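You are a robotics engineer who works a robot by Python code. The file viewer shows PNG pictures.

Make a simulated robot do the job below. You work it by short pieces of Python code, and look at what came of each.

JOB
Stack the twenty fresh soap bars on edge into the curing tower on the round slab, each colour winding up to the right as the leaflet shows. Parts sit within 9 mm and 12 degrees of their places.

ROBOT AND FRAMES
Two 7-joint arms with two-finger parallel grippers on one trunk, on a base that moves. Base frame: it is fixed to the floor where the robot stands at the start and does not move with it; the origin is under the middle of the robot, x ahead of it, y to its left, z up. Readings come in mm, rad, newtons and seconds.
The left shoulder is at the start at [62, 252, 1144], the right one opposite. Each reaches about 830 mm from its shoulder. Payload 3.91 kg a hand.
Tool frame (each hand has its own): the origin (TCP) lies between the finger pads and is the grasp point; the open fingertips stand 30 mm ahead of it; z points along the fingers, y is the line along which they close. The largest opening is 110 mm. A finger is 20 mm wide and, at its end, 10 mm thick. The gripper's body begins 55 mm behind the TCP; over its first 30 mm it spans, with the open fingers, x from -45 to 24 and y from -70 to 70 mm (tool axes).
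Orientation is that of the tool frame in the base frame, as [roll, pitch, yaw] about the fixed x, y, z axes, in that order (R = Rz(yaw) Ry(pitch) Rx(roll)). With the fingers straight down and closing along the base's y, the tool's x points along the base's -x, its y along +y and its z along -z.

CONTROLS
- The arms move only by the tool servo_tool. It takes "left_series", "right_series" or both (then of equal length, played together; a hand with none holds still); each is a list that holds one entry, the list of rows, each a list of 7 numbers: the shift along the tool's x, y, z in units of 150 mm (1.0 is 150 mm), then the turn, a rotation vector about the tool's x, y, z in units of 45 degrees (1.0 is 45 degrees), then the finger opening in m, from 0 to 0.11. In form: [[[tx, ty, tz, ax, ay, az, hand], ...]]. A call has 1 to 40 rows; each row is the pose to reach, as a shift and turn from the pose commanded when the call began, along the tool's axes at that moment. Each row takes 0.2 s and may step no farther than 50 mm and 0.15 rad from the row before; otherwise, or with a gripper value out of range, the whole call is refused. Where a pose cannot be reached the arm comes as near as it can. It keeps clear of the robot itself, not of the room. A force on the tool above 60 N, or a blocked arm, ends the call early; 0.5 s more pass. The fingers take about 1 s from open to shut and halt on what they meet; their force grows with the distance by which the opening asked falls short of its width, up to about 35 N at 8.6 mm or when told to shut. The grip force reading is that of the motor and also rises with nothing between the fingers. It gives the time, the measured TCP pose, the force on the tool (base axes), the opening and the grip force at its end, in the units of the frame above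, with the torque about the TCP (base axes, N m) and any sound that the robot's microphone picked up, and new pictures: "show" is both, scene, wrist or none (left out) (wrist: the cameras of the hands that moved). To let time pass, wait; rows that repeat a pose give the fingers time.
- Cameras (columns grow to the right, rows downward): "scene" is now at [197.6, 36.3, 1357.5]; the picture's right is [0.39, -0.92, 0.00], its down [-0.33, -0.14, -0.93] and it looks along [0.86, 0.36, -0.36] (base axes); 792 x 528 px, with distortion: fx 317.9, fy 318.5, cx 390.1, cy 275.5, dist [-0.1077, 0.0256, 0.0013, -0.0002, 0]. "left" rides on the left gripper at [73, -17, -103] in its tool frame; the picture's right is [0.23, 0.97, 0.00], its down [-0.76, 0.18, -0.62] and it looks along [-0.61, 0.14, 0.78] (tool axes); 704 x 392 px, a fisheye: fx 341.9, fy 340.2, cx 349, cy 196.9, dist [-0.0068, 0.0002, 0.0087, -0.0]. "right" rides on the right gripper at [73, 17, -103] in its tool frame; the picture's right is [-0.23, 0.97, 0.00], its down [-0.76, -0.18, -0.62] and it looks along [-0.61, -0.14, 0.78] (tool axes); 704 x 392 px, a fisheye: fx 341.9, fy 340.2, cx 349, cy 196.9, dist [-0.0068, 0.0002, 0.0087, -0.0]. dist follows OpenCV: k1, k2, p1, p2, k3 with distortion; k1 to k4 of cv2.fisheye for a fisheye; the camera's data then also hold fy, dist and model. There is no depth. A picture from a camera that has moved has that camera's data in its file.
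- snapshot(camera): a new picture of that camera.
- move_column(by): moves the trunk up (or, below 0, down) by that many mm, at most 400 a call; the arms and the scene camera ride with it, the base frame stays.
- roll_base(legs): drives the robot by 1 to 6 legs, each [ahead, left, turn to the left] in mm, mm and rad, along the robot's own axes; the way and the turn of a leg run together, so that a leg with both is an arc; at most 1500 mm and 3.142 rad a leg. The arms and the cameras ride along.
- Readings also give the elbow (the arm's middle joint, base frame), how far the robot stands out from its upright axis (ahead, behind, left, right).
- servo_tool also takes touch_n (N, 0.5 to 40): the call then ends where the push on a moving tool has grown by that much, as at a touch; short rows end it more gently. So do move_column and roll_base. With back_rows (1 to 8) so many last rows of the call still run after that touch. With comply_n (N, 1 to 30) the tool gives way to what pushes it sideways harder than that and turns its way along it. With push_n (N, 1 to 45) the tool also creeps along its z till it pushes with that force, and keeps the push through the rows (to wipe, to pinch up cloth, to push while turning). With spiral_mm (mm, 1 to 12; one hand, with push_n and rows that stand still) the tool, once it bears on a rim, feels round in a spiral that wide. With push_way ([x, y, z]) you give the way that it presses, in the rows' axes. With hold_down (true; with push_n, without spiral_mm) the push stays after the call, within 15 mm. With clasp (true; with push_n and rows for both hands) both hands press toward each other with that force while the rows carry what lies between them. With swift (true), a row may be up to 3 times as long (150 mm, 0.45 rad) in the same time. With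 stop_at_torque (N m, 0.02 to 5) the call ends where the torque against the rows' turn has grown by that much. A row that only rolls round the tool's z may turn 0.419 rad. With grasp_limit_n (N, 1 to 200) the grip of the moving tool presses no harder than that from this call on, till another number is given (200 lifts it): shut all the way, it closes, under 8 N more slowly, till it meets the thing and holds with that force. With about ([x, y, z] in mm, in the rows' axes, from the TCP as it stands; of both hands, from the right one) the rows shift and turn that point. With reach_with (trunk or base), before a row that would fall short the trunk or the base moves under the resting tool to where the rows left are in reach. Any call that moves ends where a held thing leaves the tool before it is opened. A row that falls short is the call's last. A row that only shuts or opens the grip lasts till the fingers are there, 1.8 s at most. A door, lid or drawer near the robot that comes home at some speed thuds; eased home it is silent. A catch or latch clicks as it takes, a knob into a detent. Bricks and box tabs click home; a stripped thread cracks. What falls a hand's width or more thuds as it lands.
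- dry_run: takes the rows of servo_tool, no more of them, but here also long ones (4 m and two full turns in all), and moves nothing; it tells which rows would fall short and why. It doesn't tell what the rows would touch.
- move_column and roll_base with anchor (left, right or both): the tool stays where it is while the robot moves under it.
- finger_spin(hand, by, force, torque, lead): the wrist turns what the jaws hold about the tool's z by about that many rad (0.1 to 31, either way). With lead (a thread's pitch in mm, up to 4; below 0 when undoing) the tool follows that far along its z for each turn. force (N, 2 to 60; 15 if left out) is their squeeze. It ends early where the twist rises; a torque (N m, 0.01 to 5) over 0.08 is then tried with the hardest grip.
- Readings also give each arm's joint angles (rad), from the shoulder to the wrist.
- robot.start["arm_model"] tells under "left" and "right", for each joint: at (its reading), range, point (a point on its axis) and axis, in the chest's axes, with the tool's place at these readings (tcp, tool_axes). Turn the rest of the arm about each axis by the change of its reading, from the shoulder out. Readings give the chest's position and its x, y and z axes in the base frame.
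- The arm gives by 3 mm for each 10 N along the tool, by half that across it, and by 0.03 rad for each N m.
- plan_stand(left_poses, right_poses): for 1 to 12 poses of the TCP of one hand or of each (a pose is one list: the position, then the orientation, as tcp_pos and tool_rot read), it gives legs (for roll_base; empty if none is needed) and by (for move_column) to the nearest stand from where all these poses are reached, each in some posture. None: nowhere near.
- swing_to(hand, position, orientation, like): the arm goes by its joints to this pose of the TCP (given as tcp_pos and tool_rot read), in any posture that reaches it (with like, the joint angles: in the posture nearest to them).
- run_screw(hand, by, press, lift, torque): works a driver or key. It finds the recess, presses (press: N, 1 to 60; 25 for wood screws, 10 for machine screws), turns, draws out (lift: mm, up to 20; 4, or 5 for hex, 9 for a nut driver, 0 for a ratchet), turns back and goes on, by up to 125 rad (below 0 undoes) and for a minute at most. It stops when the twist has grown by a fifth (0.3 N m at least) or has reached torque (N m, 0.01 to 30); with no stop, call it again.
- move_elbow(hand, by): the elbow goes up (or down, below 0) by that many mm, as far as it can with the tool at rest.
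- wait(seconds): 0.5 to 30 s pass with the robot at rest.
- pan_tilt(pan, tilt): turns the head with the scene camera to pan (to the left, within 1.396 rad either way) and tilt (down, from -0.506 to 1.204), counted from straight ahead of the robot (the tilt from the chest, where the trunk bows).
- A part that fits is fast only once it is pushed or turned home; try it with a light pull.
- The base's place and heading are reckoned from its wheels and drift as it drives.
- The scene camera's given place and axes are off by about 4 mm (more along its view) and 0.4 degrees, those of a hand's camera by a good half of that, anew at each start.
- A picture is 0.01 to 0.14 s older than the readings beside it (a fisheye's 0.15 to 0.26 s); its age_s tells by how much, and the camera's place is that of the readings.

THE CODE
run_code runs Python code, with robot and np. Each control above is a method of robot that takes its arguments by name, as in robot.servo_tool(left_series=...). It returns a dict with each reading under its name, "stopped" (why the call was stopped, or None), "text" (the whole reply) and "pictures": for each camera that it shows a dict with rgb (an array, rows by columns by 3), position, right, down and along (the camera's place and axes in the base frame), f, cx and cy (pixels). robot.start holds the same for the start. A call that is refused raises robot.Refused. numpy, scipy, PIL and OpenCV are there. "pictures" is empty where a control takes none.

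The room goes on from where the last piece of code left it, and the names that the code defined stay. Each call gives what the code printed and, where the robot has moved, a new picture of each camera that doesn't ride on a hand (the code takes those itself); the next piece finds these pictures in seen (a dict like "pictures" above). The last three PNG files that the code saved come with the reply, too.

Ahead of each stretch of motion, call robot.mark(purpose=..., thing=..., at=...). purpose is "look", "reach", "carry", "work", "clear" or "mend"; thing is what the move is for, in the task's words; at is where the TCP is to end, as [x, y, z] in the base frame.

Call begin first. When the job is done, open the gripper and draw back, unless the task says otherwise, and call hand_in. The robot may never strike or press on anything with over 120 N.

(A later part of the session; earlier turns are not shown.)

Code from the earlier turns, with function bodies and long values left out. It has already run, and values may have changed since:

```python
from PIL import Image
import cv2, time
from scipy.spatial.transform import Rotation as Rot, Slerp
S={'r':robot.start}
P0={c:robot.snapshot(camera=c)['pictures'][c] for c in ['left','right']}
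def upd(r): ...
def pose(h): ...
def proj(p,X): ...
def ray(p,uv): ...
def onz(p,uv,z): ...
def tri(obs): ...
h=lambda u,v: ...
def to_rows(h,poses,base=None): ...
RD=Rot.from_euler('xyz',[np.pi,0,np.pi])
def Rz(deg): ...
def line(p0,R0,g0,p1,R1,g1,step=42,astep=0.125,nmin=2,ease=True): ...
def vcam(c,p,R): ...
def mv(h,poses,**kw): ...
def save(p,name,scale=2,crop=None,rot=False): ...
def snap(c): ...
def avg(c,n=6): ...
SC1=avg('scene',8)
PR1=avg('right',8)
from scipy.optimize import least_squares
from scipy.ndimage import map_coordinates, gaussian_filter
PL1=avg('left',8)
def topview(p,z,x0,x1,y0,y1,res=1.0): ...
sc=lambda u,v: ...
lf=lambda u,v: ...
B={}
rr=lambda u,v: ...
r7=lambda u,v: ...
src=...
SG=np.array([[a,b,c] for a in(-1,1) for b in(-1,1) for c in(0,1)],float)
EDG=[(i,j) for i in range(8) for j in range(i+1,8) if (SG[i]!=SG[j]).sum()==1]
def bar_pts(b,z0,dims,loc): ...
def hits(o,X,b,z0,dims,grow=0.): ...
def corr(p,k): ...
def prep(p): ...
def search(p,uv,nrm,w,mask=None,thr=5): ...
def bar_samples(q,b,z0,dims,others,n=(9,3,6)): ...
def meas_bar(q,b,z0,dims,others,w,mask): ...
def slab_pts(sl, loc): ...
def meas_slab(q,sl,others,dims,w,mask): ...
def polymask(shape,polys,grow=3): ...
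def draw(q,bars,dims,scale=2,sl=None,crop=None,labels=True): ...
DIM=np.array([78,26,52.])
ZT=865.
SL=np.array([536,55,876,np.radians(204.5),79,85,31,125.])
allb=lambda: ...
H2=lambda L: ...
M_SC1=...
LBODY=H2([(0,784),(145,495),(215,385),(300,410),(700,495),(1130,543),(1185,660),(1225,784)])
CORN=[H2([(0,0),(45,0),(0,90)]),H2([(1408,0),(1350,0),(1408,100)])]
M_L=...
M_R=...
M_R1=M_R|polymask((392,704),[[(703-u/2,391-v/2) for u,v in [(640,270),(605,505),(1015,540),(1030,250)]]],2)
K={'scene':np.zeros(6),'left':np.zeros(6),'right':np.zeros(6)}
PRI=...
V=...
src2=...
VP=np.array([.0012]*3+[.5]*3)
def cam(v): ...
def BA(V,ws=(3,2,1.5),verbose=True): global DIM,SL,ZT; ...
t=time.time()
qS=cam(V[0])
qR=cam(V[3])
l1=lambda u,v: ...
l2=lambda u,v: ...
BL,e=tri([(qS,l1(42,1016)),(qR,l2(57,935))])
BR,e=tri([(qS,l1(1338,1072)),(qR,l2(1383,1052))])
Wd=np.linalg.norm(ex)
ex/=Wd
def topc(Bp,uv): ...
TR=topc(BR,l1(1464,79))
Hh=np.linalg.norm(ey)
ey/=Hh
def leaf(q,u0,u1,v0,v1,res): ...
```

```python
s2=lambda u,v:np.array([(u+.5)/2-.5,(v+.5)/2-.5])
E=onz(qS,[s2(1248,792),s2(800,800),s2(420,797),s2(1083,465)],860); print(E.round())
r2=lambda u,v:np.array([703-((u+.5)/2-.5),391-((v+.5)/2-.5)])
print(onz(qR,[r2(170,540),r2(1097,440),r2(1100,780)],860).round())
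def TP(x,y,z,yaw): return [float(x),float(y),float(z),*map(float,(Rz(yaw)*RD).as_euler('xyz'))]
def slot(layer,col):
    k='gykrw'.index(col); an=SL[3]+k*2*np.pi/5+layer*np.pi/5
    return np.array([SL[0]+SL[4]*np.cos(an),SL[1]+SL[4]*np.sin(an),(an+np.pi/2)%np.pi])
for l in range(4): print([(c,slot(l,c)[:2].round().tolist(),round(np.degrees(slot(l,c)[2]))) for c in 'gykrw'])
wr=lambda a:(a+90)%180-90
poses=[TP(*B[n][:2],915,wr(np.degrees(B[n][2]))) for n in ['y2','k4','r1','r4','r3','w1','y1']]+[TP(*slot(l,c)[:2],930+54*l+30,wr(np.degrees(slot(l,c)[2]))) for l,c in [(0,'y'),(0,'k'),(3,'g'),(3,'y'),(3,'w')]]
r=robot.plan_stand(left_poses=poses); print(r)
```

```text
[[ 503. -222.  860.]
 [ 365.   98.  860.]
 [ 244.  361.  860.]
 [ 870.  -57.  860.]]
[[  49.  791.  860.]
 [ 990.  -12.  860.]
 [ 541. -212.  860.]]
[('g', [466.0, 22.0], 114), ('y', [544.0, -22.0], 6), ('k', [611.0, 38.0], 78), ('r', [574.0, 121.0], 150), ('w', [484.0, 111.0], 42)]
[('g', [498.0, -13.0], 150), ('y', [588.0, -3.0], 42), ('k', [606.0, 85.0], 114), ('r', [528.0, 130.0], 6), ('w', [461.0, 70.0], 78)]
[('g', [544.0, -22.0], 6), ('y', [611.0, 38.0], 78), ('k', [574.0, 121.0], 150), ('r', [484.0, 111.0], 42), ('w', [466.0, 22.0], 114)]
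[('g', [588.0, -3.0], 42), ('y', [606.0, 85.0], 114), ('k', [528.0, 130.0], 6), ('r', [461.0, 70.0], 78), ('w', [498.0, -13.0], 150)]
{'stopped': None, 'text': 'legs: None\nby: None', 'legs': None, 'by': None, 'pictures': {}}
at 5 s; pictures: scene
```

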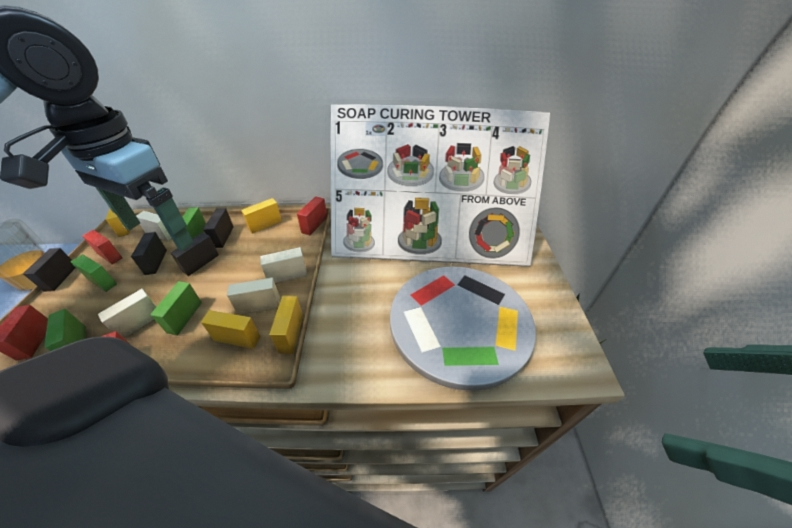

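```python
AM=robot.start['arm_model']['left']
Q0=np.array(AM['at']); QL=np.array(AM['range']); JP=np.array(AM['point']); JA=np.array(AM['axis']); JA/=np.linalg.norm(JA,axis=1)[:,None]
T0p=np.array(AM['tcp']); T0R=np.array(AM['tool_axes']).T
def rod(a,t):
    Kx=np.array([[0,-a[2],a[1]],[a[2],0,-a[0]],[-a[1],a[0],0]]); return np.eye(3)+np.sin(t)*Kx+(1-np.cos(t))*Kx@Kx
def chest(r=None):
    r=r or S['r']; return np.array(r['chest position'],float),np.array(r['chest axes'],float).T
def fk(q,ch):
    R=ch[1].copy(); t=ch[0].copy(); Ps=[];As=[]
    for i in range(7):
        Ps.append(R@JP[i]+t); As.append(R@JA[i]); Ri=rod(JA[i],q[i]-Q0[i]); t=t+R@(JP[i]-Ri@JP[i]); R=R@Ri
    return R@T0p+t,R@T0R,np.array(Ps),np.array(As)
p,Rm,Ps,As=fk(np.array(S['r']['left_joint angles']),chest()); print(p,Rot.from_matrix(Rm).as_euler('xyz'),'\n',Ps.round(),'\n',As.round(2))
def ik(p,R,q,ch,it=60,mg=0.06):
    q=q.copy(); Rt=R.as_matrix()
    for _ in range(it):
        pp,Rm,Ps,As=fk(q,ch); e=np.r_[(p-pp)/300,cv2.Rodrigues(Rt@Rm.T)[0].ravel()]
        if np.linalg.norm(e)<1e-3: break
        J=np.vstack([np.cross(As,pp-Ps).T/300,As.T]); fr=np.ones(7)
        for _ in range(3):
            Jf=J*fr; dq=Jf.T@np.linalg.solve(Jf@Jf.T+1e-3*np.eye(6),e)
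            bad=((q<=QL[:,0]+mg+1e-6)&(dq<0))|((q>=QL[:,1]-mg-1e-6)&(dq>0))
            if not bad.any(): break
            fr[bad]=0
        dq*=min(1,0.4/max(np.abs(dq).max(),1e-9)); q=np.clip(q+dq,QL[:,0]+mg,QL[:,1]-mg)
    return q,np.linalg.norm(e[:3])*300,np.linalg.norm(e[3:])
q0=np.array(S['r']['left_joint angles']); ch=chest()
for n in B:
    o=[]
    for f in (0,180):
        y=(wr(np.degrees(B[n][2]))+f+180)%360-180
        q,e,ea=ik(np.r_[B[n][:2],915],Rz(y)*RD,q0,ch); o.append(f'{y:5.0f} e={e:4.0f} {q.round(1)}')
    print(n,round(np.hypot(*(B[n][:2]-[62,252]))),*o)
for l in (0,3):
  for c in 'gykrw':
    s=slot(l,c);o=[]
    for f in (0,180):
        y=(wr(np.degrees(s[2]))+f+180)%360-180
        q,e,ea=ik(np.r_[s[:2],930+54*l+l*10],Rz(y)*RD,q0,ch); o.append(f'{y:5.0f} e={e:4.0f} {q.round(1)}')
    print(l,c,*o)
```

```text
[ 362.19276614  477.07585441 1081.99577036] [ 3.14105864e+00 -1.19545962e-03 -3.14098177e+00] 
 [[  62.  182. 1145.]
 [  62.  252. 1145.]
 [  56.  348. 1174.]
 [  69.  570. 1248.]
 [ 170.  558. 1262.]
 [ 362.  477. 1272.]
 [ 362.  477. 1217.]] 
 [[ 0.   -1.    0.  ]
 [ 0.97  0.    0.23]
 [ 0.07 -0.95 -0.29]
 [ 0.17  0.3  -0.94]
 [-0.92  0.39 -0.05]
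 [-0.39 -0.92  0.  ]
 [ 0.   -0.    1.  ]]
r1 639     2 e=  12 [-1.1  2.5  1.3  0.7  1.8 -1.4  0.1]  -178 e=  20 [-1.1  2.5  1.3  0.8  1.7 -1.4 -2.9]
y1 639   -28 e=   0 [-1.   2.5  0.8  0.4  2.3 -1.4 -0.8]   152 e=   0 [-1.   2.5  0.8  0.4  2.3 -1.4  2.3]
k1 611    26 e=   0 [-0.8  2.2  0.5  0.8  2.3 -1.2  0.1]  -154 e=   0 [-1.   2.1  1.   0.8  1.9 -1.4 -2.9]
g1 637    28 e=   0 [-1.   2.2  0.6  0.4  2.4 -1.3 -0.1]  -152 e=  19 [-1.1  2.   1.4  0.8  1.7 -1.4 -2.9]
w1 683   -86 e=  44 [-1.1  2.2  0.4  0.1  2.8 -1.4 -2.4]    94 e=  43 [-0.8  2.2  0.3  0.5  2.7 -1.2  0.8]
y2 773    48 e= 138 [ 2.   1.  -0.3  0.1  0.2 -1.6 -0.4]  -132 e= 127 [-0.8  2.   0.4  0.6  2.6 -1.1 -2.9]
r2 669    84 e=  36 [ 1.8  1.1 -0.3  0.1  0.4 -1.6  0.4]   -96 e=  36 [ 1.8  1.1 -0.3  0.1  0.4 -1.6 -2.8]
k2 577    35 e=   0 [ 1.   1.3 -0.3  1.1  1.2 -1.7  0.2]  -145 e=   0 [ 1.   1.3 -0.3  1.1  1.2 -1.7 -2.9]
k3 529    -9 e=   0 [-0.3  1.9  0.3  1.4  1.9 -1.2 -0.2]   171 e=   0 [-0.3  2.   0.1  1.4  2.1 -1.1  2.9]
w2 468   -47 e=   0 [-0.5  2.2  0.5  1.7  1.9 -1.  -0.3]   133 e=   0 [-0.4  2.4  0.3  1.7  2.2 -0.9  2.7]
w3 388   -53 e=   0 [-0.2  2.   0.3  2.   1.7 -1.1 -0.3]   127 e=   0 [-0.2  2.2  0.1  2.   1.9 -0.9  2.8]
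y3 337    23 e=   0 [-0.3  2.3  0.4  2.2  1.7 -0.9  1.4]  -157 e=   0 [-0.4  2.2  0.5  2.2  1.7 -1.  -1.7]
y4 317   -77 e=   0 [ 0.6  1.4 -0.2  2.3  1.4 -1.6 -0.6]   103 e=   0 [ 0.1  1.9  0.   2.3  1.6 -1.1  2.6]
g2 384    13 e=   0 [ 0.9  1.8 -0.7  2.   1.7 -1.2  0.5]  -167 e=   0 [ 1.   1.8 -0.8  2.   1.6 -1.2 -2.6]
w4 407   -17 e=   0 [ 1.1  2.  -1.   2.   1.8 -1.1 -0.3]   163 e=   0 [ 0.8  2.1 -0.9  2.   1.9 -0.9  2.8]
g3 581    87 e=   0 [ 0.9  1.6 -0.7  1.1  1.7 -1.4  1. ]   -93 e=   0 [ 1.1  1.6 -0.8  1.1  1.7 -1.4 -2.2]
k4 664    27 e=  31 [ 1.4  1.3 -0.1  0.3  0.6 -1.7 -0.7]  -153 e=  79 [ 1.1  1.7 -1.   1.2  1.6 -1.2 -2.9]
r3 505    39 e=   0 [ 1.3  2.1 -1.4  1.5  2.  -1.1  0.1]  -141 e=  14 [ 1.9  2.  -1.6  1.5  1.7 -1.4 -2.9]
g4 431    59 e=   0 [ 1.2  2.1 -1.3  1.9  1.9 -1.   0.7]  -121 e=   0 [ 1.4  2.1 -1.4  1.9  1.8 -1.1 -2.4]
r4 344   -40 e=   0 [ 1.2  2.2 -1.3  2.2  1.7 -1.  -0.7]   140 e=   0 [ 1.   2.2 -1.2  2.2  1.8 -0.8  2.4]
0 g   -66 e=  82 [-1.1  2.5  1.5  2.   1.5 -1.3  0.2]   114 e= 130 [-1.1  2.5  1.5  1.7  1.7 -1.4  2.9]
0 y     6 e= 133 [-1.1  2.5  1.5  1.9  1.5 -1.2  1.4]  -174 e= 133 [-1.1  2.5  1.5  1.9  1.5 -1.2 -1.8]
0 k    78 e= 117 [-1.1  2.5  1.5  1.7  1.6 -1.3  2.4]  -102 e= 117 [-1.1  2.5  1.5  1.7  1.6 -1.3 -0.7]
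0 r   -30 e=  52 [-1.1  2.5  1.5  1.7  1.6 -1.4  0.5]   150 e=  93 [-0.7  2.5  0.8  1.5  2.2 -0.9  2.9]
0 w    42 e=  26 [-1.1  2.5  1.5  1.9  1.6 -1.4  2. ]  -138 e=  26 [-1.1  2.5  1.5  1.9  1.6 -1.4 -1.1]
3 g    42 e= 163 [-0.5  2.5  1.2  1.6  2.  -1.2  2. ]  -138 e= 216 [-0.6  2.5  1.3  1.4  2.  -1.4 -1. ]
3 y   -66 e= 153 [-0.7  2.5  1.3  1.3  2.  -1.5 -0. ]   114 e= 118 [-0.8  2.5  1.6  1.5  1.8 -1.6  2.9]
3 k     6 e=  54 [-0.5  2.5  1.2  1.6  2.  -1.5  1.2]  -174 e=  64 [-0.7  2.5  1.4  1.6  1.9 -1.6 -1.9]
3 r    78 e=  84 [-0.8  2.5  1.7  1.8  1.9 -1.7  2.8]  -102 e=  85 [-0.6  2.5  1.4  1.8  2.  -1.6 -0.4]
3 w   -30 e= 174 [-0.6  2.5  1.3  1.6  2.  -1.4  1. ]   150 e= 151 [-0.1  2.5  0.7  1.9  2.6 -0.8  2.9]
at 5 s; pictures: none, as the robot has not moved
```

```python
rng=np.random.default_rng(0)
def allik(p,R,ch,n=40):
    out=[]
    for _ in range(n):
        q,e,ea=ik(p,R,rng.uniform(QL[:,0],QL[:,1]),ch,it=40)
        if e<1 and ea<.005: out.append(q)
    return out
for nm,p,y in [('0y',np.r_[slot(0,'y')[:2],930],6),('3g',np.r_[slot(3,'g')[:2],1110],42),('k2',np.r_[B['k2'][:2],915],35),('r4',np.r_[B['r4'][:2],915],-40),('y4',np.r_[B['y4'][:2],915],-77)]:
    sols=allik(p,Rz(y)*RD,ch,60); print(nm,len(sols))
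    sols.sort(key=lambda q:q[0])
    for q in sols[::max(1,len(sols)//9)]: print('  ',q.round(2),fk(q,ch)[2][3].round())
```

```text
0y 19
   [ 1.62 -0.03 -1.    1.24  0.96 -1.93  1.14] [ 374.  218. 1029.]
   [ 1.66 -0.01 -1.06  1.24  1.03 -1.89  1.17] [ 378.  224. 1038.]
   [ 1.8   0.05 -1.3   1.24  1.27 -1.74  1.24] [ 390.  241. 1078.]
   [ 1.84  0.06 -1.36  1.24  1.33 -1.7   1.25] [ 392.  244. 1088.]
   [ 1.89  0.07 -1.44  1.24  1.41 -1.64  1.26] [ 394.  247. 1104.]
   [ 2.03  0.07 -1.66  1.24  1.61 -1.49  1.27] [ 397.  247. 1144.]
   [ 2.14  0.06 -1.84  1.25  1.77 -1.37  1.26] [ 395.  242. 1176.]
   [ 2.23  0.02 -1.98  1.24 -1.23  1.27 -1.91] [ 391.  233. 1202.]
   [ 2.32 -0.02 -2.13  1.24 -1.07  1.17 -1.96] [ 385.  219. 1226.]
   [ 2.45 -0.13 -2.36  1.24 -0.78  1.03 -2.08] [ 370.  190. 1260.]
3g 21
   [ 2.13 -0.05 -1.17  0.88  1.4  -1.95  1.65] [ 390.  209. 1192.]
   [ 2.17 -0.04 -1.25  0.88  1.48 -1.91  1.66] [ 389.  212. 1201.]
   [ 2.18 -0.03 -1.27  0.88  1.5  -1.9   1.66] [ 389.  213. 1204.]
   [ 2.18 -0.03 -1.28  0.89  1.51 -1.89  1.66] [ 389.  213. 1205.]
   [ 2.2  -0.03 -1.31  0.88  1.54 -1.87  1.66] [ 388.  214. 1209.]
   [ 2.23 -0.02 -1.38  0.88  1.62 -1.84  1.66] [ 387.  216. 1217.]
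   [ 2.25 -0.02 -1.43  0.88 -1.48  1.82 -1.48] [ 385.  217. 1223.]
   [ 2.28 -0.01 -1.49  0.88 -1.42  1.79 -1.48] [ 384.  218. 1230.]
   [ 2.35 -0.01 -1.65  0.88  1.88 -1.71  1.64] [ 378.  218. 1248.]
   [ 2.45 -0.03 -1.87  0.88 -1.05  1.61 -1.55] [ 369.  213. 1272.]
   [ 2.66 -0.18 -2.43  0.88 -0.46  1.42 -1.75] [ 336.  175. 1320.]
k2 46
   [-1.09  1.71  1.4   1.09 -1.5   1.44 -2.87] [ 140.  577. 1141.]
   [-0.58  2.5  -0.73  1.09 -2.71 -0.97 -0.53] [ 293.  468. 1255.]
   [-0.54  2.46 -0.67  1.09  0.31  0.95  2.68] [ 282.  476. 1260.]
   [-0.4   1.83  0.42  1.09 -1.2   1.26 -2.91] [ 153.  571. 1187.]
   [-0.3   2.08 -0.13  1.09  2.46 -1.04  0.05] [ 193.  544. 1242.]
   [1.5  0.48 1.06 1.09 2.38 1.93 2.46] [ 315.  429. 1016.]
   [ 1.78  0.39  1.4   1.1  -1.24 -1.7  -0.83] [ 351.  406. 1076.]
   [2.16 0.41 1.87 1.09 1.29 1.32 2.3 ] [ 354.  413. 1174.]
   [ 2.56  1.38 -2.4   1.09  1.8  -1.34  0.26] [ 145.  575. 1167.]
   [2.63 0.7  2.51 1.1  0.25 0.94 2.71] [ 276.  481. 1261.]
r4 39
   [-1.09  0.99  1.42  2.19  1.49 -1.48 -0.65] [ -96.  547. 1137.]
   [-1.01  0.98  1.38  2.19 -1.68  1.52  2.48] [ -96.  545. 1122.]
   [-0.57  0.9   1.19  2.19  1.33 -1.81 -0.71] [ -89.  531. 1039.]
   [ 0.32  2.47 -1.03  2.19  2.51 -0.35 -1.25] [ 110.  480. 1385.]
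   [ 0.66  2.33 -1.09  2.19 -1.14  0.6   2.32] [  33.  513. 1352.]
   [1.58 0.09 1.48 2.19 1.87 1.93 0.24] [ 361.  311. 1006.]
   [1.6  0.09 1.49 2.19 1.86 1.91 0.23] [ 363.  311. 1011.]
   [1.86 0.08 1.62 2.19 1.73 1.64 0.17] [ 387.  309. 1088.]
   [ 2.08  2.16 -1.73  2.19  1.48 -1.49 -0.65] [ -96.  546. 1131.]
   [2.76 0.32 2.02 2.19 1.22 0.67 0.27] [ 300.  383. 1340.]
y4 31
   [-0.55  1.62  0.84  2.3   1.49 -1.43 -0.57] [ 107.  584. 1149.]
   [ 0.01  2.51 -0.23  2.29 -1.15  0.49  2.38] [ 201.  455. 1371.]
   [ 0.01  2.51 -0.23  2.29  1.99 -0.49 -0.76] [ 201.  456. 1371.]
   [ 0.02  2.48 -0.22  2.29 -1.18  0.51  2.4 ] [ 198.  461. 1368.]
   [ 0.04  2.42 -0.19  2.29  1.89 -0.58 -0.69] [ 189.  477. 1357.]
   [ 0.1   2.14 -0.09  2.29 -1.44  0.87  2.55] [ 152.  534. 1300.]
   [ 0.52  1.13  0.03  2.3   1.29 -1.93 -0.66] [ 101.  553. 1005.]
   [ 0.81  1.48 -0.45  2.3   1.45 -1.55 -0.58] [ 102.  583. 1115.]
   [ 1.65  1.53 -1.33  2.29  1.47 -1.48 -0.58] [ 105.  584. 1136.]
   [ 2.59  1.52 -2.29  2.29 -1.65  1.43  2.57] [ 107.  584. 1149.]
   [ 2.79  1.51 -2.5   2.3   1.49 -1.42 -0.57] [ 108.  583. 1155.]
at 5 s; pictures: none, as the robot has not moved
```

```python
src3='''
def curve(W,rad):
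    W=[np.array(w,float) for w in W]; P=[W[0]]
    def seg(a,b):
        n=max(1,int(np.linalg.norm(b-a)/1.0)); return [a+(b-a)*t for t in np.linspace(0,1,n+1)[1:]]
    for i in range(1,len(W)-1):
        a,b,c=W[i-1],W[i],W[i+1]; la,lc=np.linalg.norm(a-b),np.linalg.norm(c-b)
        ra,rc=rad[i-1]; ra=min(ra,la*(1 if i==1 else .5)); rc=min(rc,lc*(1 if i==len(W)-2 else .5))
        u=b+(a-b)/max(la,1e-9)*ra; v=b+(c-b)/max(lc,1e-9)*rc
        if np.linalg.norm(u-P[-1])>1e-6: P+=seg(P[-1],u)
        P+=[(1-t)**2*u+2*t*(1-t)*b+t*t*v for t in np.linspace(0,1,max(3,int(ra+rc)))[1:]]
    if np.linalg.norm(W[-1]-P[-1])>1e-6: P+=seg(P[-1],W[-1])
    P=np.array(P); k=np.r_[True,np.linalg.norm(np.diff(P,axis=0),axis=1)>1e-6]; return P[k]
def path(W,rad,R0,R1,g0,g1,sa=0,sb=0,vmax=46,acc=16,dec=11,vend=None):
    P=curve(W,rad); ds=np.linalg.norm(np.diff(P,axis=0),axis=1); s=np.r_[0,np.cumsum(ds)]; L=s[-1]
    u=np.clip((s-sa)/max(L-sb-sa,1e-6),0,1); u=0.4*u+0.6*(3*u*u-2*u**3)
    rv=(R1*R0.inv()).as_rotvec(); A=np.linalg.norm(rv)
    v=np.minimum(vmax,0.135/np.maximum(A*np.gradient(u,s),1e-9))
    T=np.gradient(P,s,axis=0); kap=np.linalg.norm(np.gradient(T,s,axis=0),axis=1)
    v=np.minimum(v,np.sqrt(26/np.maximum(kap,1e-6))); v[0]=0; v[-1]=0
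    for i in range(1,len(v)): v[i]=min(v[i],np.sqrt(v[i-1]**2+2*acc*ds[i-1]))
    for i in range(len(v)-2,-1,-1): v[i]=min(v[i],np.sqrt(v[i+1]**2+2*dec*ds[i]))
    t=np.r_[0,np.cumsum(2*ds/np.maximum(v[1:]+v[:-1],1e-6))]; n=max(2,int(np.ceil(t[-1])))
    out=[]
    for tk in np.linspace(0,t[-1],n+1)[1:]:
        uk=np.interp(tk,t,u)
        out.append((np.array([np.interp(tk,t,P[:,j]) for j in range(3)]),Rot.from_rotvec(rv*uk)*R0,g0+(g1-g0)*uk))
    return out
def boxpts(x,y,z,d=9):
    ax=[np.linspace(a,b,max(2,int((b-a)/d)+1)) for a,b in(x,y,z)]
    G=np.stack(np.meshgrid(*ax,indexing='ij'),-1).reshape(-1,3)
    k=np.zeros(len(G),bool)
    for j,(a,b) in enumerate((x,y,z)): k|=(np.abs(G[:,j]-a)<1e-6)|(np.abs(G[:,j]-b)<1e-6)
    return G[k]
BODY=np.vstack([boxpts((-45,26),(-70,70),(-125,-55)),boxpts((50,112),(-48,14),(-150,-85)),boxpts((-50,50),(-50,50),(-240,-125),14)])
def handpts(g,hold):
    Pt=[BODY,boxpts((-10,10),(g/2,g/2+11),(0,30),5),boxpts((-10,10),(-g/2-11,-g/2),(0,30),5),boxpts((-12,12),(g/2,g/2+19),(-55,0),6),boxpts((-12,12),(-g/2-19,-g/2),(-55,0),6)]
    if hold: Pt.append(boxpts((-39,39),(-13,13),(-GD,54-GD),5))
    return np.vstack(Pt)
def boxdist(X,c,M,hh):
    d=np.abs((X-c)@M.T)-hh; return np.linalg.norm(np.maximum(d,0),axis=1)+np.minimum(d.max(1),0)
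def obstacles(skip=()):
    O=[]
    for n,(b,z0) in world().items():
        if n in skip: continue
        c,s=np.cos(b[2]),np.sin(b[2]); O.append((n,np.array([b[0],b[1],z0+27]),np.array([[c,s,0],[-s,c,0],[0,0,1]]),np.array([39,13,27.])))
    ez=np.cross(ex,ey); O.append(('leaflet',BL+ex*Wd/2+ey*Hh/2,np.array([ex,ey,ez]),np.array([Wd/2,Hh/2,3])))
    O.append(('wall',WALL[0]+WALL[1]*50,np.array([WALL[1],[-WALL[1][1],WALL[1][0],0],[0,0,1]]),np.array([50,3000,3000.])))
    p,R=pose('right'); O.append(('right hand',p+R.apply([10,0,-100]),R.as_matrix().T,np.array([100,72,135.])))
    return O
def clearance(poses,hold,skip=(),start=None):
    O=obstacles(skip); best={}
    if start is not None: poses=[start]+list(poses)
    dense=[poses[0]]
    for a,b in zip(poses[:-1],poses[1:]):
        rv=(b[1]*a[1].inv()).as_rotvec()
        dense+=[(a[0]+(b[0]-a[0])*t,Rot.from_rotvec(rv*t)*a[1],a[2]+(b[2]-a[2])*t) for t in(.33,.67,1)]
    for p,R,g in dense:
        X=p+R.apply(handpts(26 if hold else g,hold))
        for n,c,M,hh in O:
            if n in B and np.linalg.norm(c-p)>200: continue
            best[n]=min(best.get(n,1e9),boxdist(X,c,M,hh).min())
    return [(n,round(float(d))) for n,d in sorted(best.items(),key=lambda t:t[1])[:4]]
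def world():
    w={n:(B[n],ZT) for n in TRAY}; w.update(PLACED); return w
def go(poses,**kw):
    r=upd(robot.servo_tool(left_series=[to_rows('left',poses,CMD[:2])],**kw))
    CMD[:]=[np.array(poses[-1][0],float),poses[-1][1],poses[-1][2]]
    p,R=pose('left'); e=p-CMD[0]; er=(R*CMD[1].inv()).as_rotvec()
    print(f"  t={r['time_s']} rows={len(poses)} p={p} err={e.round(1)} rot={(er*1000).round()} F={r['left_contact_force']} w={r['left_grip_width']} gf={r['left_finger_force']} q={np.round(r['left_joint angles'],2)}")
    if r['stopped']: print('  STOPPED:',r['stopped'])
    extra=[l for l in r['text'].splitlines() if not l.startswith(('time_s','left_','right_','trunk travel','robot x','stands out','chest','head pan'))]
    if extra: print('  ',extra)
    return r
def dry(poses): return robot.dry_run(left_series=[to_rows('left',poses,CMD[:2])])['text']
def yawR(d): return Rz(d)*RD
'''
exec(src3)
GD=9.; TRAY=list(B); PLACED={}
WALL=[np.array([990,-12,860.]),np.array([.914,.406,0])]
CMD=[pose('left')[0],RD,110]
b=B['g2']; y=np.degrees(b[2]); zg=ZT+54-GD
ps=path([CMD[0],[b[0],b[1],1030],[b[0],b[1],975]],[(60,45)],CMD[1],yawR(y),110,52,0,10)
print(len(ps),clearance(ps,False),dry(ps))
s=slot(0,'g')
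for ys in (np.degrees(s[2])-180,np.degrees(s[2])):
    ps2=path([[b[0],b[1],zg],[b[0],b[1],1010],[s[0],s[1],1010],[s[0],s[1],940]],[(45,70),(70,45)],yawR(y),yawR(ys),26,26,65,30)
    print(ys,len(ps2),clearance(ps2,True,['g2']),dry([ps[-1],(np.r_[b[:2],zg],yawR(y),52)]+ps2))
```

```text
7 [('w4', 29), ('g2', 29), ('y4', 55), ('w3', 68)] every row is in reach
-65.73566907563037 19 [('w4', 17), ('y4', 46), ('w3', 46), ('y3', 46)] every row is in reach
114.26433092436963 21 [('w4', 17), ('y4', 45), ('w3', 46), ('y3', 46)] every row is in reach
at 5 s; pictures: scene
```

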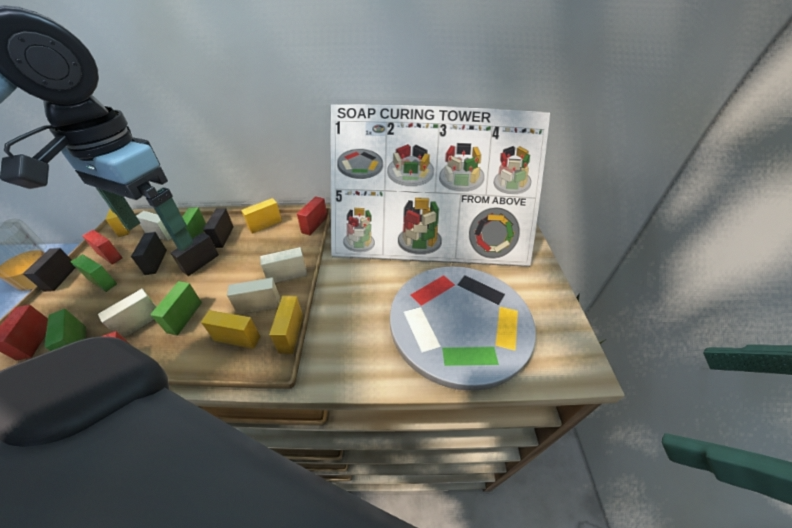

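```python
robot.mark(purpose='reach',thing='green soap bar',at=[float(b[0]),float(b[1]),float(zg)])
r=go(ps)
PL=avg('left',3); p,R=pose('left')
print(R.inv().apply(PL['position']-p),R.inv().apply(PL['along']))
Image.fromarray(draw(corr(PL,K['left']),world(),DIM,2,SL)).save('a.png')
```

```text
t=6.8 rows=7 p=[338.2 518.1 974.8] err=[ 0.3 -0.6 -0.2] rot=[ 2.  4. -4.] F=[-0.4, -0.1, -0.1] w=51.9 gf=0.0 q=[ 0.91  1.9  -0.62  2.05  1.78 -1.32  0.5 ]
   ["left joints allow a turn about the tool's z of: [3.491, -2.967]"]
[  73.19167107  -16.14091122 -101.55023521] [-0.60705366  0.14155175  0.78184767]
at 7 s; pictures: scene, a.png
```

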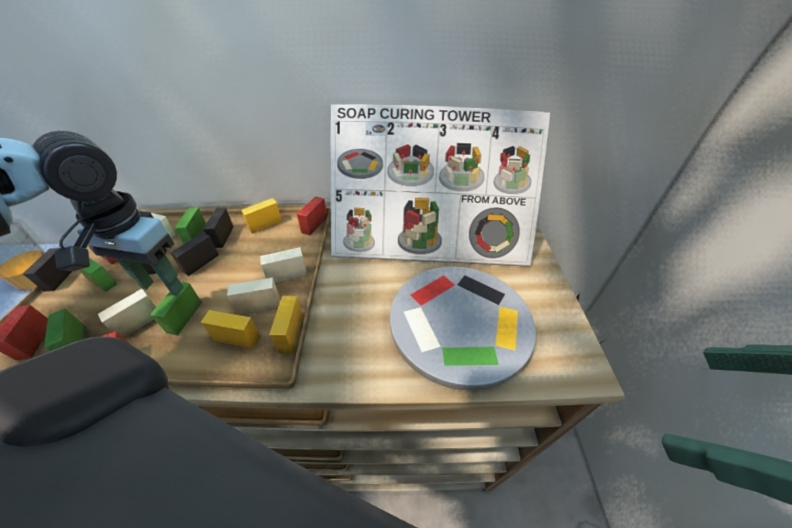

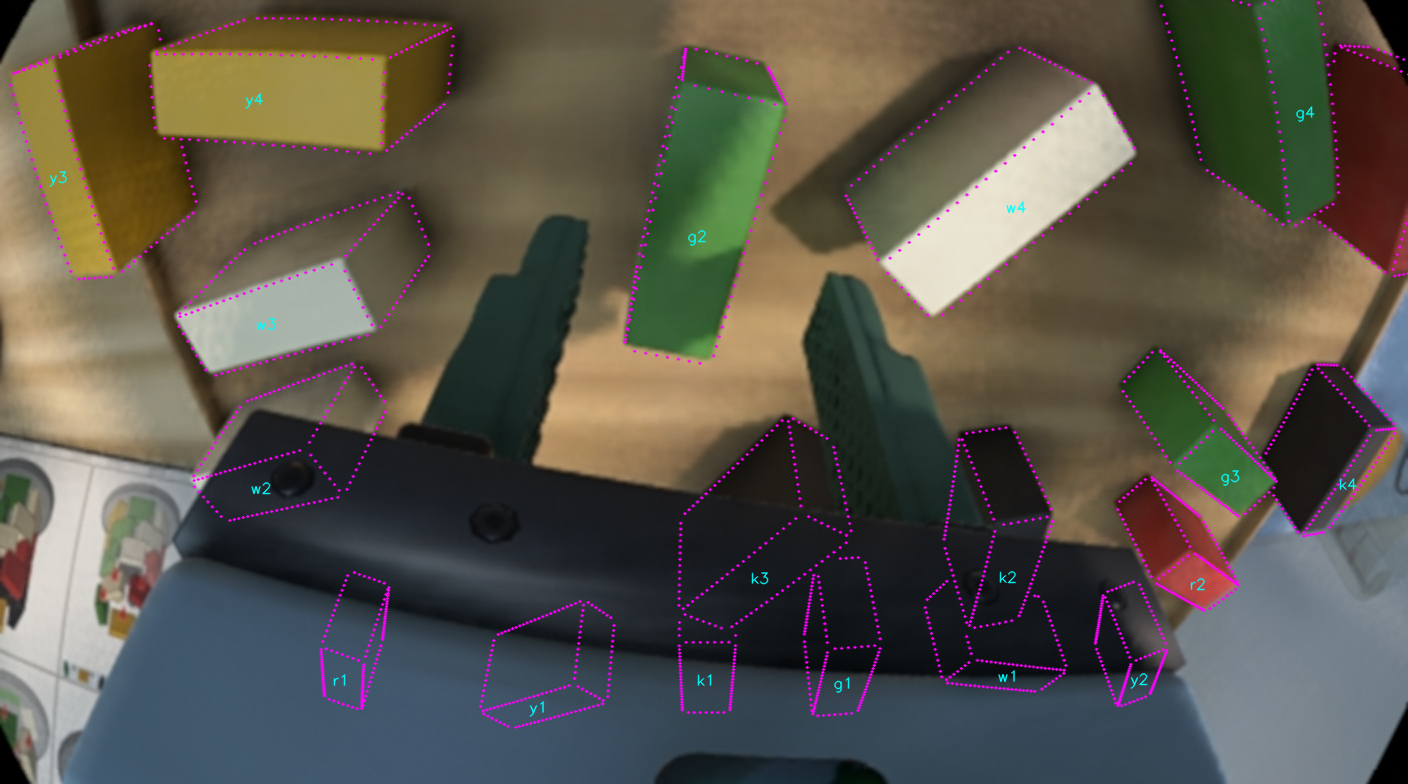

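```python
M_L52=polymask((392,704),[H2([(420,425),(490,278),(520,272),(545,215),(590,218),(575,310),(530,465)]),H2([(803,340),(828,272),(860,280),(888,348),(915,357),(975,530),(845,512)]),H2([(0,784),(172,545),(255,407),(400,425),(490,435),(700,495),(1130,543),(1185,660),(1225,784)])]+CORN,4)
src4='''
# objects: OB[name]=[x,y,yaw,dz]; z0 = ZT+dz on the tray, SL[2]+layer*H+dz on the tower
LAY={}
def z_of(n,ZT_,SL_,DIM_): return ZT_ if n not in LAY else SL_[2]+LAY[n]*DIM_[2]
def BA(V,ws=(2.5,1.5),verbose=True,free=None):
    global DIM,ZT,SL
    names=list(B); cams=list(K); i1=18;i2=i1+6*len(V);i3=i2+4;i4=i3+7; N=i4+3*len(names)
    for w in ws:
        OBS=[]
        for v in V:
            prep(v['p']); q=cam(v); o=[]; al={n:(B[n],z_of(n,ZT,SL,DIM)) for n in v['bars']}
            for n in v['bars']:
                if n in v.get('skip',()): continue
                m=meas_bar(q,*al[n],DIM,[a for k,a in al.items() if k!=n],w,v['m'])
                if m is not None: o.append((n,m))
            if not v.get('noslab'):
                m=meas_slab(q,SL,list(al.values()),DIM,w+.5,v['m'])
                if m is not None: o.append((None,m))
            OBS.append(o)
        x=np.concatenate([K[c] for c in cams]+[v['k'] for v in V]+[DIM,[ZT],SL[:7]]+[B[n] for n in names]); x0=x.copy()
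        def rv(x,vi):
            v=V[vi]; q=corr(v['p'],x[6*cams.index(v['c']):][:6]+x[i1+6*vi:][:6]); sl=np.r_[x[i3:i4],SL[7]]
            X=np.vstack([slab_pts(sl,m[0]) if n is None else bar_pts(x[i4+3*names.index(n):][:3],z_of(n,x[i2+3],sl,x[i2:i2+3]),x[i2:i2+3],m[0]) for n,m in OBS[vi]])
            return ((proj(q,X)-np.vstack([m[1] for n,m in OBS[vi]]))*np.vstack([m[2] for n,m in OBS[vi]])).sum(1)
        for it in range(4):
            A=np.zeros((N,N)); g=np.zeros(N); med=[]
            for vi,v in enumerate(V):
                if not OBS[vi]: med.append(None); continue
                r=rv(x,vi); J=np.zeros((len(r),N)); med.append(round(float(np.median(np.abs(r))),2))
                def d(idx,h):
                    y=x.copy(); y[idx]+=h; return (rv(y,vi)-r)/h
                for j in range(6): J[:,6*cams.index(v['c'])+j]=J[:,i1+6*vi+j]=d(i1+6*vi+j,1e-5 if j<3 else 1e-3)
                for j in range(i2,i4): J[:,j]=d(j,1e-4)
                own=np.concatenate([np.full(len(m[0]),-1 if n is None else names.index(n)) for n,m in OBS[vi]]); k=np.where(own>=0)[0]
                for j in range(3): J[k,i4+3*own[k]+j]=d(np.arange(i4+j,N,3),1e-4)[k]
                wt=np.concatenate([m[3] for n,m in OBS[vi]])/0.7; W=wt**2/(1+(r*wt*1.3)**2)
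                A+=J.T@(J*W[:,None]); g+=J.T@(r*W)
            pw=np.concatenate([1/PRI[c]**2 for c in cams]+[1/VP**2]*len(V)+[np.full(11,1e-3)]+[1/np.array([8,8,.15])**2]*len(names))
            pm=x0.copy(); pm[:i2]=0; pm[:18]=KM
            A+=np.diag(pw); g+=pw*(x-pm); x=x-np.linalg.solve(A,g)
        for i,c in enumerate(cams): K[c]=x[6*i:6*i+6].copy()
        for i,v in enumerate(V): v['k']=x[i1+6*i:][:6].copy()
        DIM=x[i2:i2+3].copy(); ZT=x[i2+3]; SL[:7]=x[i3:i4]
        for i,n in enumerate(names): B[n]=x[i4+3*i:][:3].copy()
    if verbose:
        sd=np.sqrt(np.diag(np.linalg.inv(A))); print('median px',med)
        for c in cams: print(c,np.degrees(K[c][:3]).round(2),K[c][3:].round(1))
        print('last view',np.degrees(V[-1]['k'][:3]).round(2),V[-1]['k'][3:].round(1))
        print('DIM',DIM.round(2),'ZT',round(ZT,1),'SL',SL[:3].round(2),np.degrees(SL[3]).round(2),SL[4:7].round(2),'sd',sd[i2+3:i3+3].round(2))
'''
exec(src4); KM=np.zeros(18)
V.append(dict(c='left',p=PL,m=M_L52,bars=list(TRAY),k=np.zeros(6),noslab=True))
SC2=avg('scene',4)
M_SC2=polymask((528,792),[[(0,135),(90,125),(120,195),(175,235),(185,300),(140,295),(110,262),(60,275),(50,240),(0,240)],H2([(0,742),(170,675),(240,678),(330,735),(340,780),(830,1056),(0,1056)])],2)
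V.insert(1,dict(c='scene',p=SC2,m=M_SC2,bars=list(TRAY),k=np.zeros(6)))
print(SC1['position'],SC2['position'],SC1['along'],SC2['along'])
t=time.time(); BA(V); print(time.time()-t); print(B['g2'][:2],np.degrees(B['g2'][2]))
Image.fromarray(draw(cam(V[-1]),world(),DIM,2,SL)).save('a.png')
```

```text
[ 185.3   33.2 1319.1] [ 185.3   33.2 1319.1] [ 0.6377  0.2848 -0.7157] [ 0.6376  0.2848 -0.7158]
median px [0.15, 0.16, 0.18, 0.14, 0.21, 0.2]
scene [-0.22 -0.06  0.16] [ 0.9 -1.1 -1.6]
left [-0.21 -0.04 -0.16] [ 0.6  1.  -2.3]
right [-0.18  0.04 -0.03] [ 1.1 -0.7  0.1]
last view [-0.03  0.07 -0.  ] [-0.1  0.5 -0.3]
DIM [77.82 25.58 53.84] ZT 864.9 SL [536.24  53.72 879.68] 204.28 [76.86 84.53 32.26] sd [1.04 0.71 0.88 1.  ]
4.264118671417236
[337.72247482 519.07890615] 13.127579966054087
at 7 s; pictures: a.png
```

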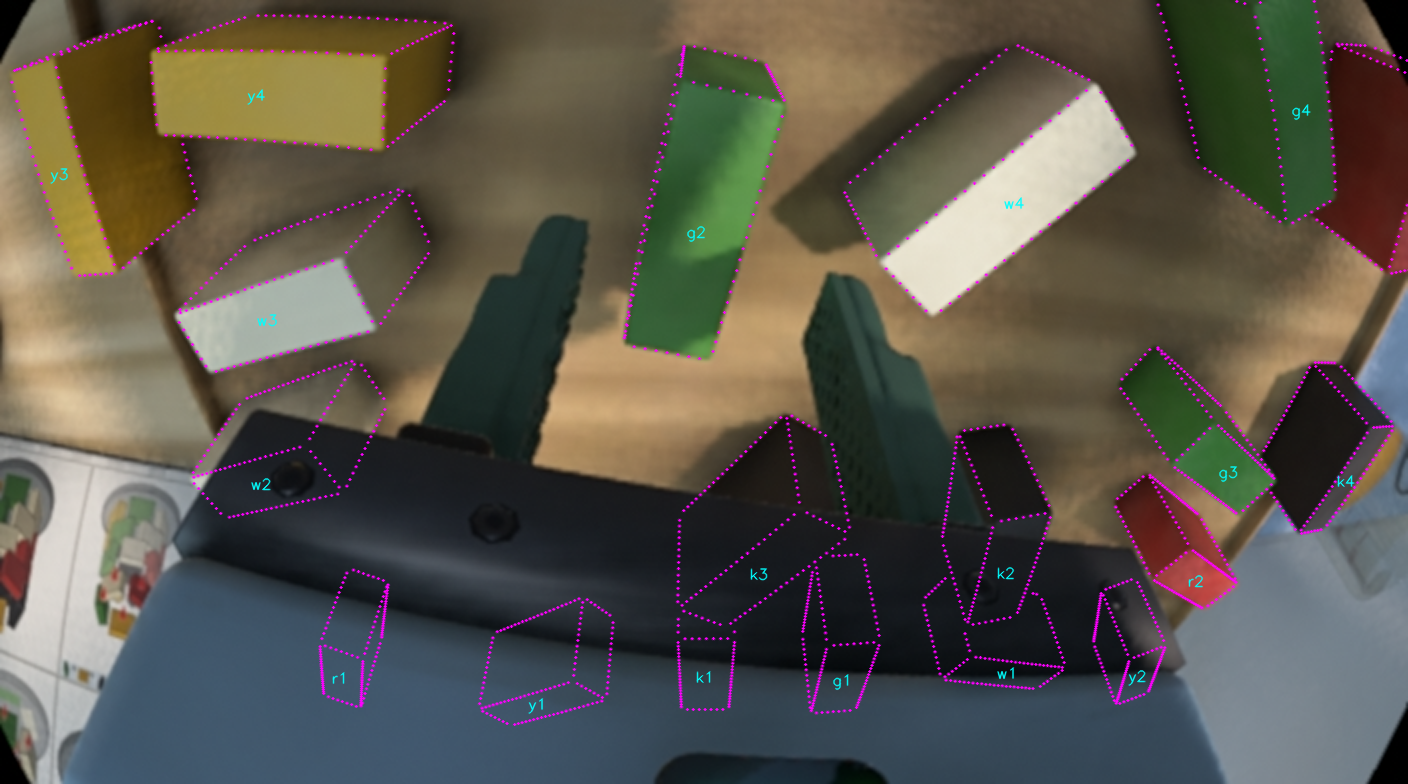

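```python
b=B['g2']; y=np.degrees(b[2]); zg=ZT+54-GD
ps=path([CMD[0],[b[0],b[1],zg]],[],CMD[1],yawR(y),52,52,0,30)
ps.append((ps[-1][0],ps[-1][1],0))
r=go(ps,grasp_limit_n=14)
PL=avg('left',2)
Image.fromarray(draw(corr(PL,K['left']),world(),DIM,2,SL)).save('a.png')
```

```text
t=9.7 rows=6 p=[339.  518.7 909.1] err=[ 1.3 -0.4 -0.8] rot=[1. 2. 4.] F=[-0.9, -0.2, 0.4] w=25.6 gf=12.9 q=[ 0.84  1.83 -0.72  2.04  1.65 -1.18  0.55]
   ["left joints allow a turn about the tool's z of: [3.491, -2.443]"]
at 10 s; pictures: scene, a.png
```

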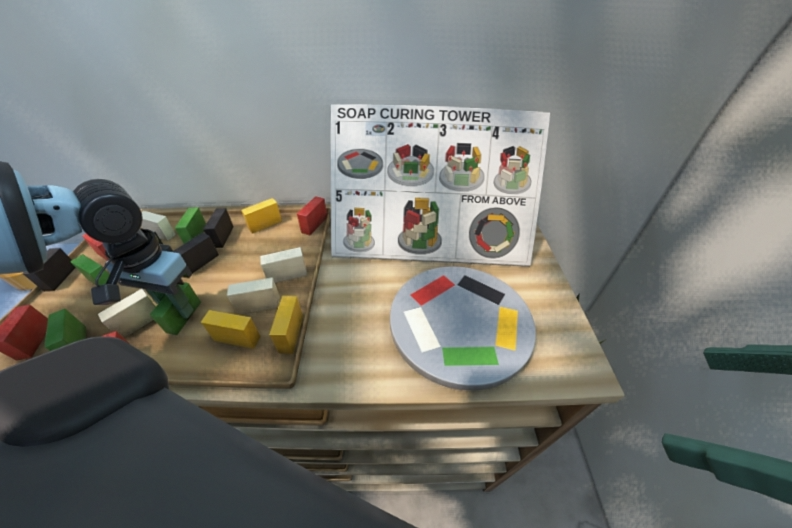

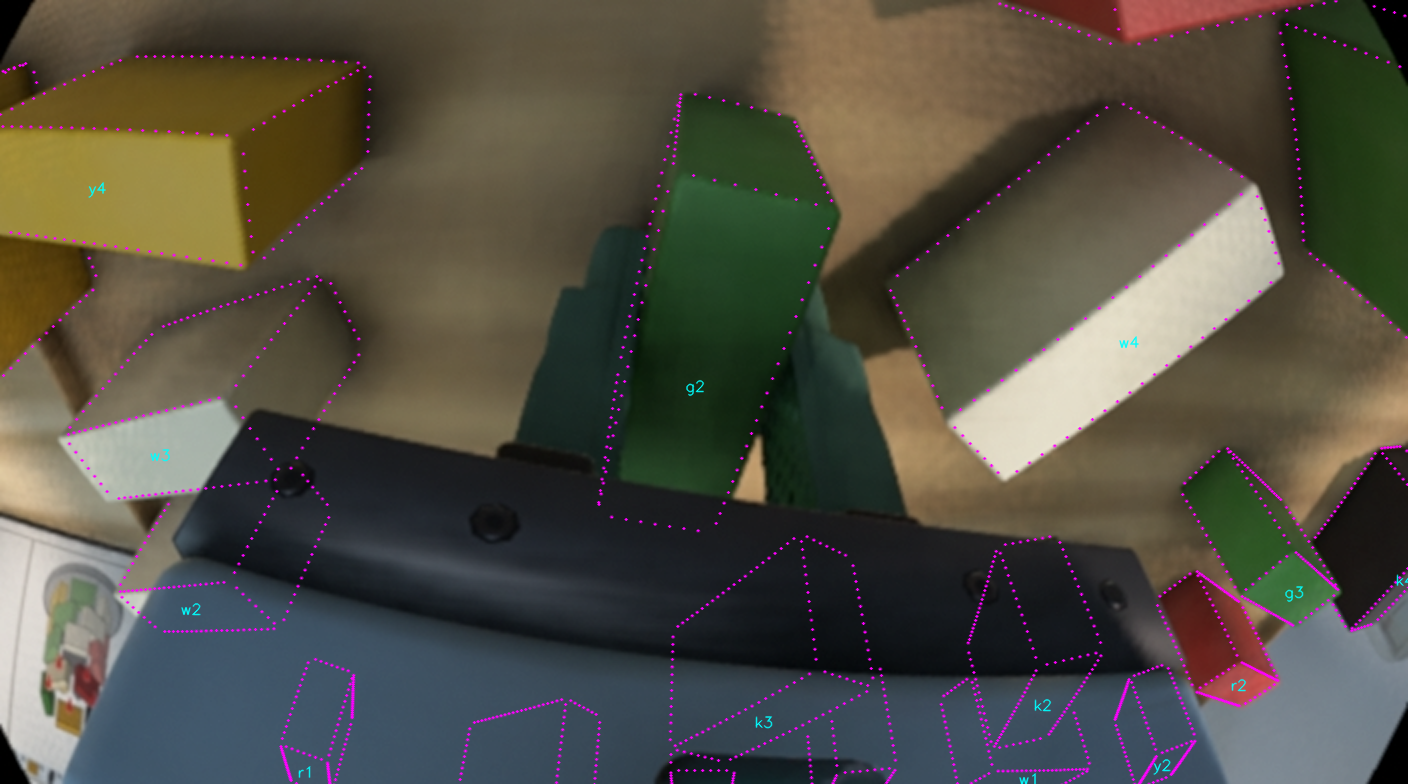

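```python
s=slot(0,'g'); ys=np.degrees(s[2])-180; zp=SL[2]+54-GD
TRAY.remove('g2')
ps=path([CMD[0],[*CMD[0][:2],1010],[s[0],s[1],1010],[s[0],s[1],zp+12]],[(45,70),(70,45)],CMD[1],yawR(ys),0,0,65,30)
print(clearance(ps,True),dry(ps))
robot.mark(purpose='carry',thing='green soap bar',at=[float(s[0]),float(s[1]),float(zp)])
r=go(ps)
PL=avg('left',3); PR=avg('right',3)
w=world(); w['held']=(s,SL[2]+12)
Image.fromarray(draw(corr(PL,K['left']),w,DIM,2,SL)).save('a.png')
Image.fromarray(draw(corr(PR,K['right']+V[4]['k']),w,DIM,4,SL,(200,0,480,200),False)).rotate(180).save('b.png')
```

```text
[('w4', 17), ('y4', 46), ('w3', 46), ('y3', 46)] every row is in reach
  t=14.1 rows=19 p=[464.8  21.4 936.4] err=[-1.4 -0.7 -0.3] rot=[-2.  1. -1.] F=[-0.3, 0.8, -0.3] w=25.6 gf=13.2 q=[ 1.89  0.3  -1.47  1.71  1.46 -1.65  0.26]
   ["left joints allow a turn about the tool's z of: [3.142, -2.793]"]
at 14 s; pictures: scene, a.png, b.png
```

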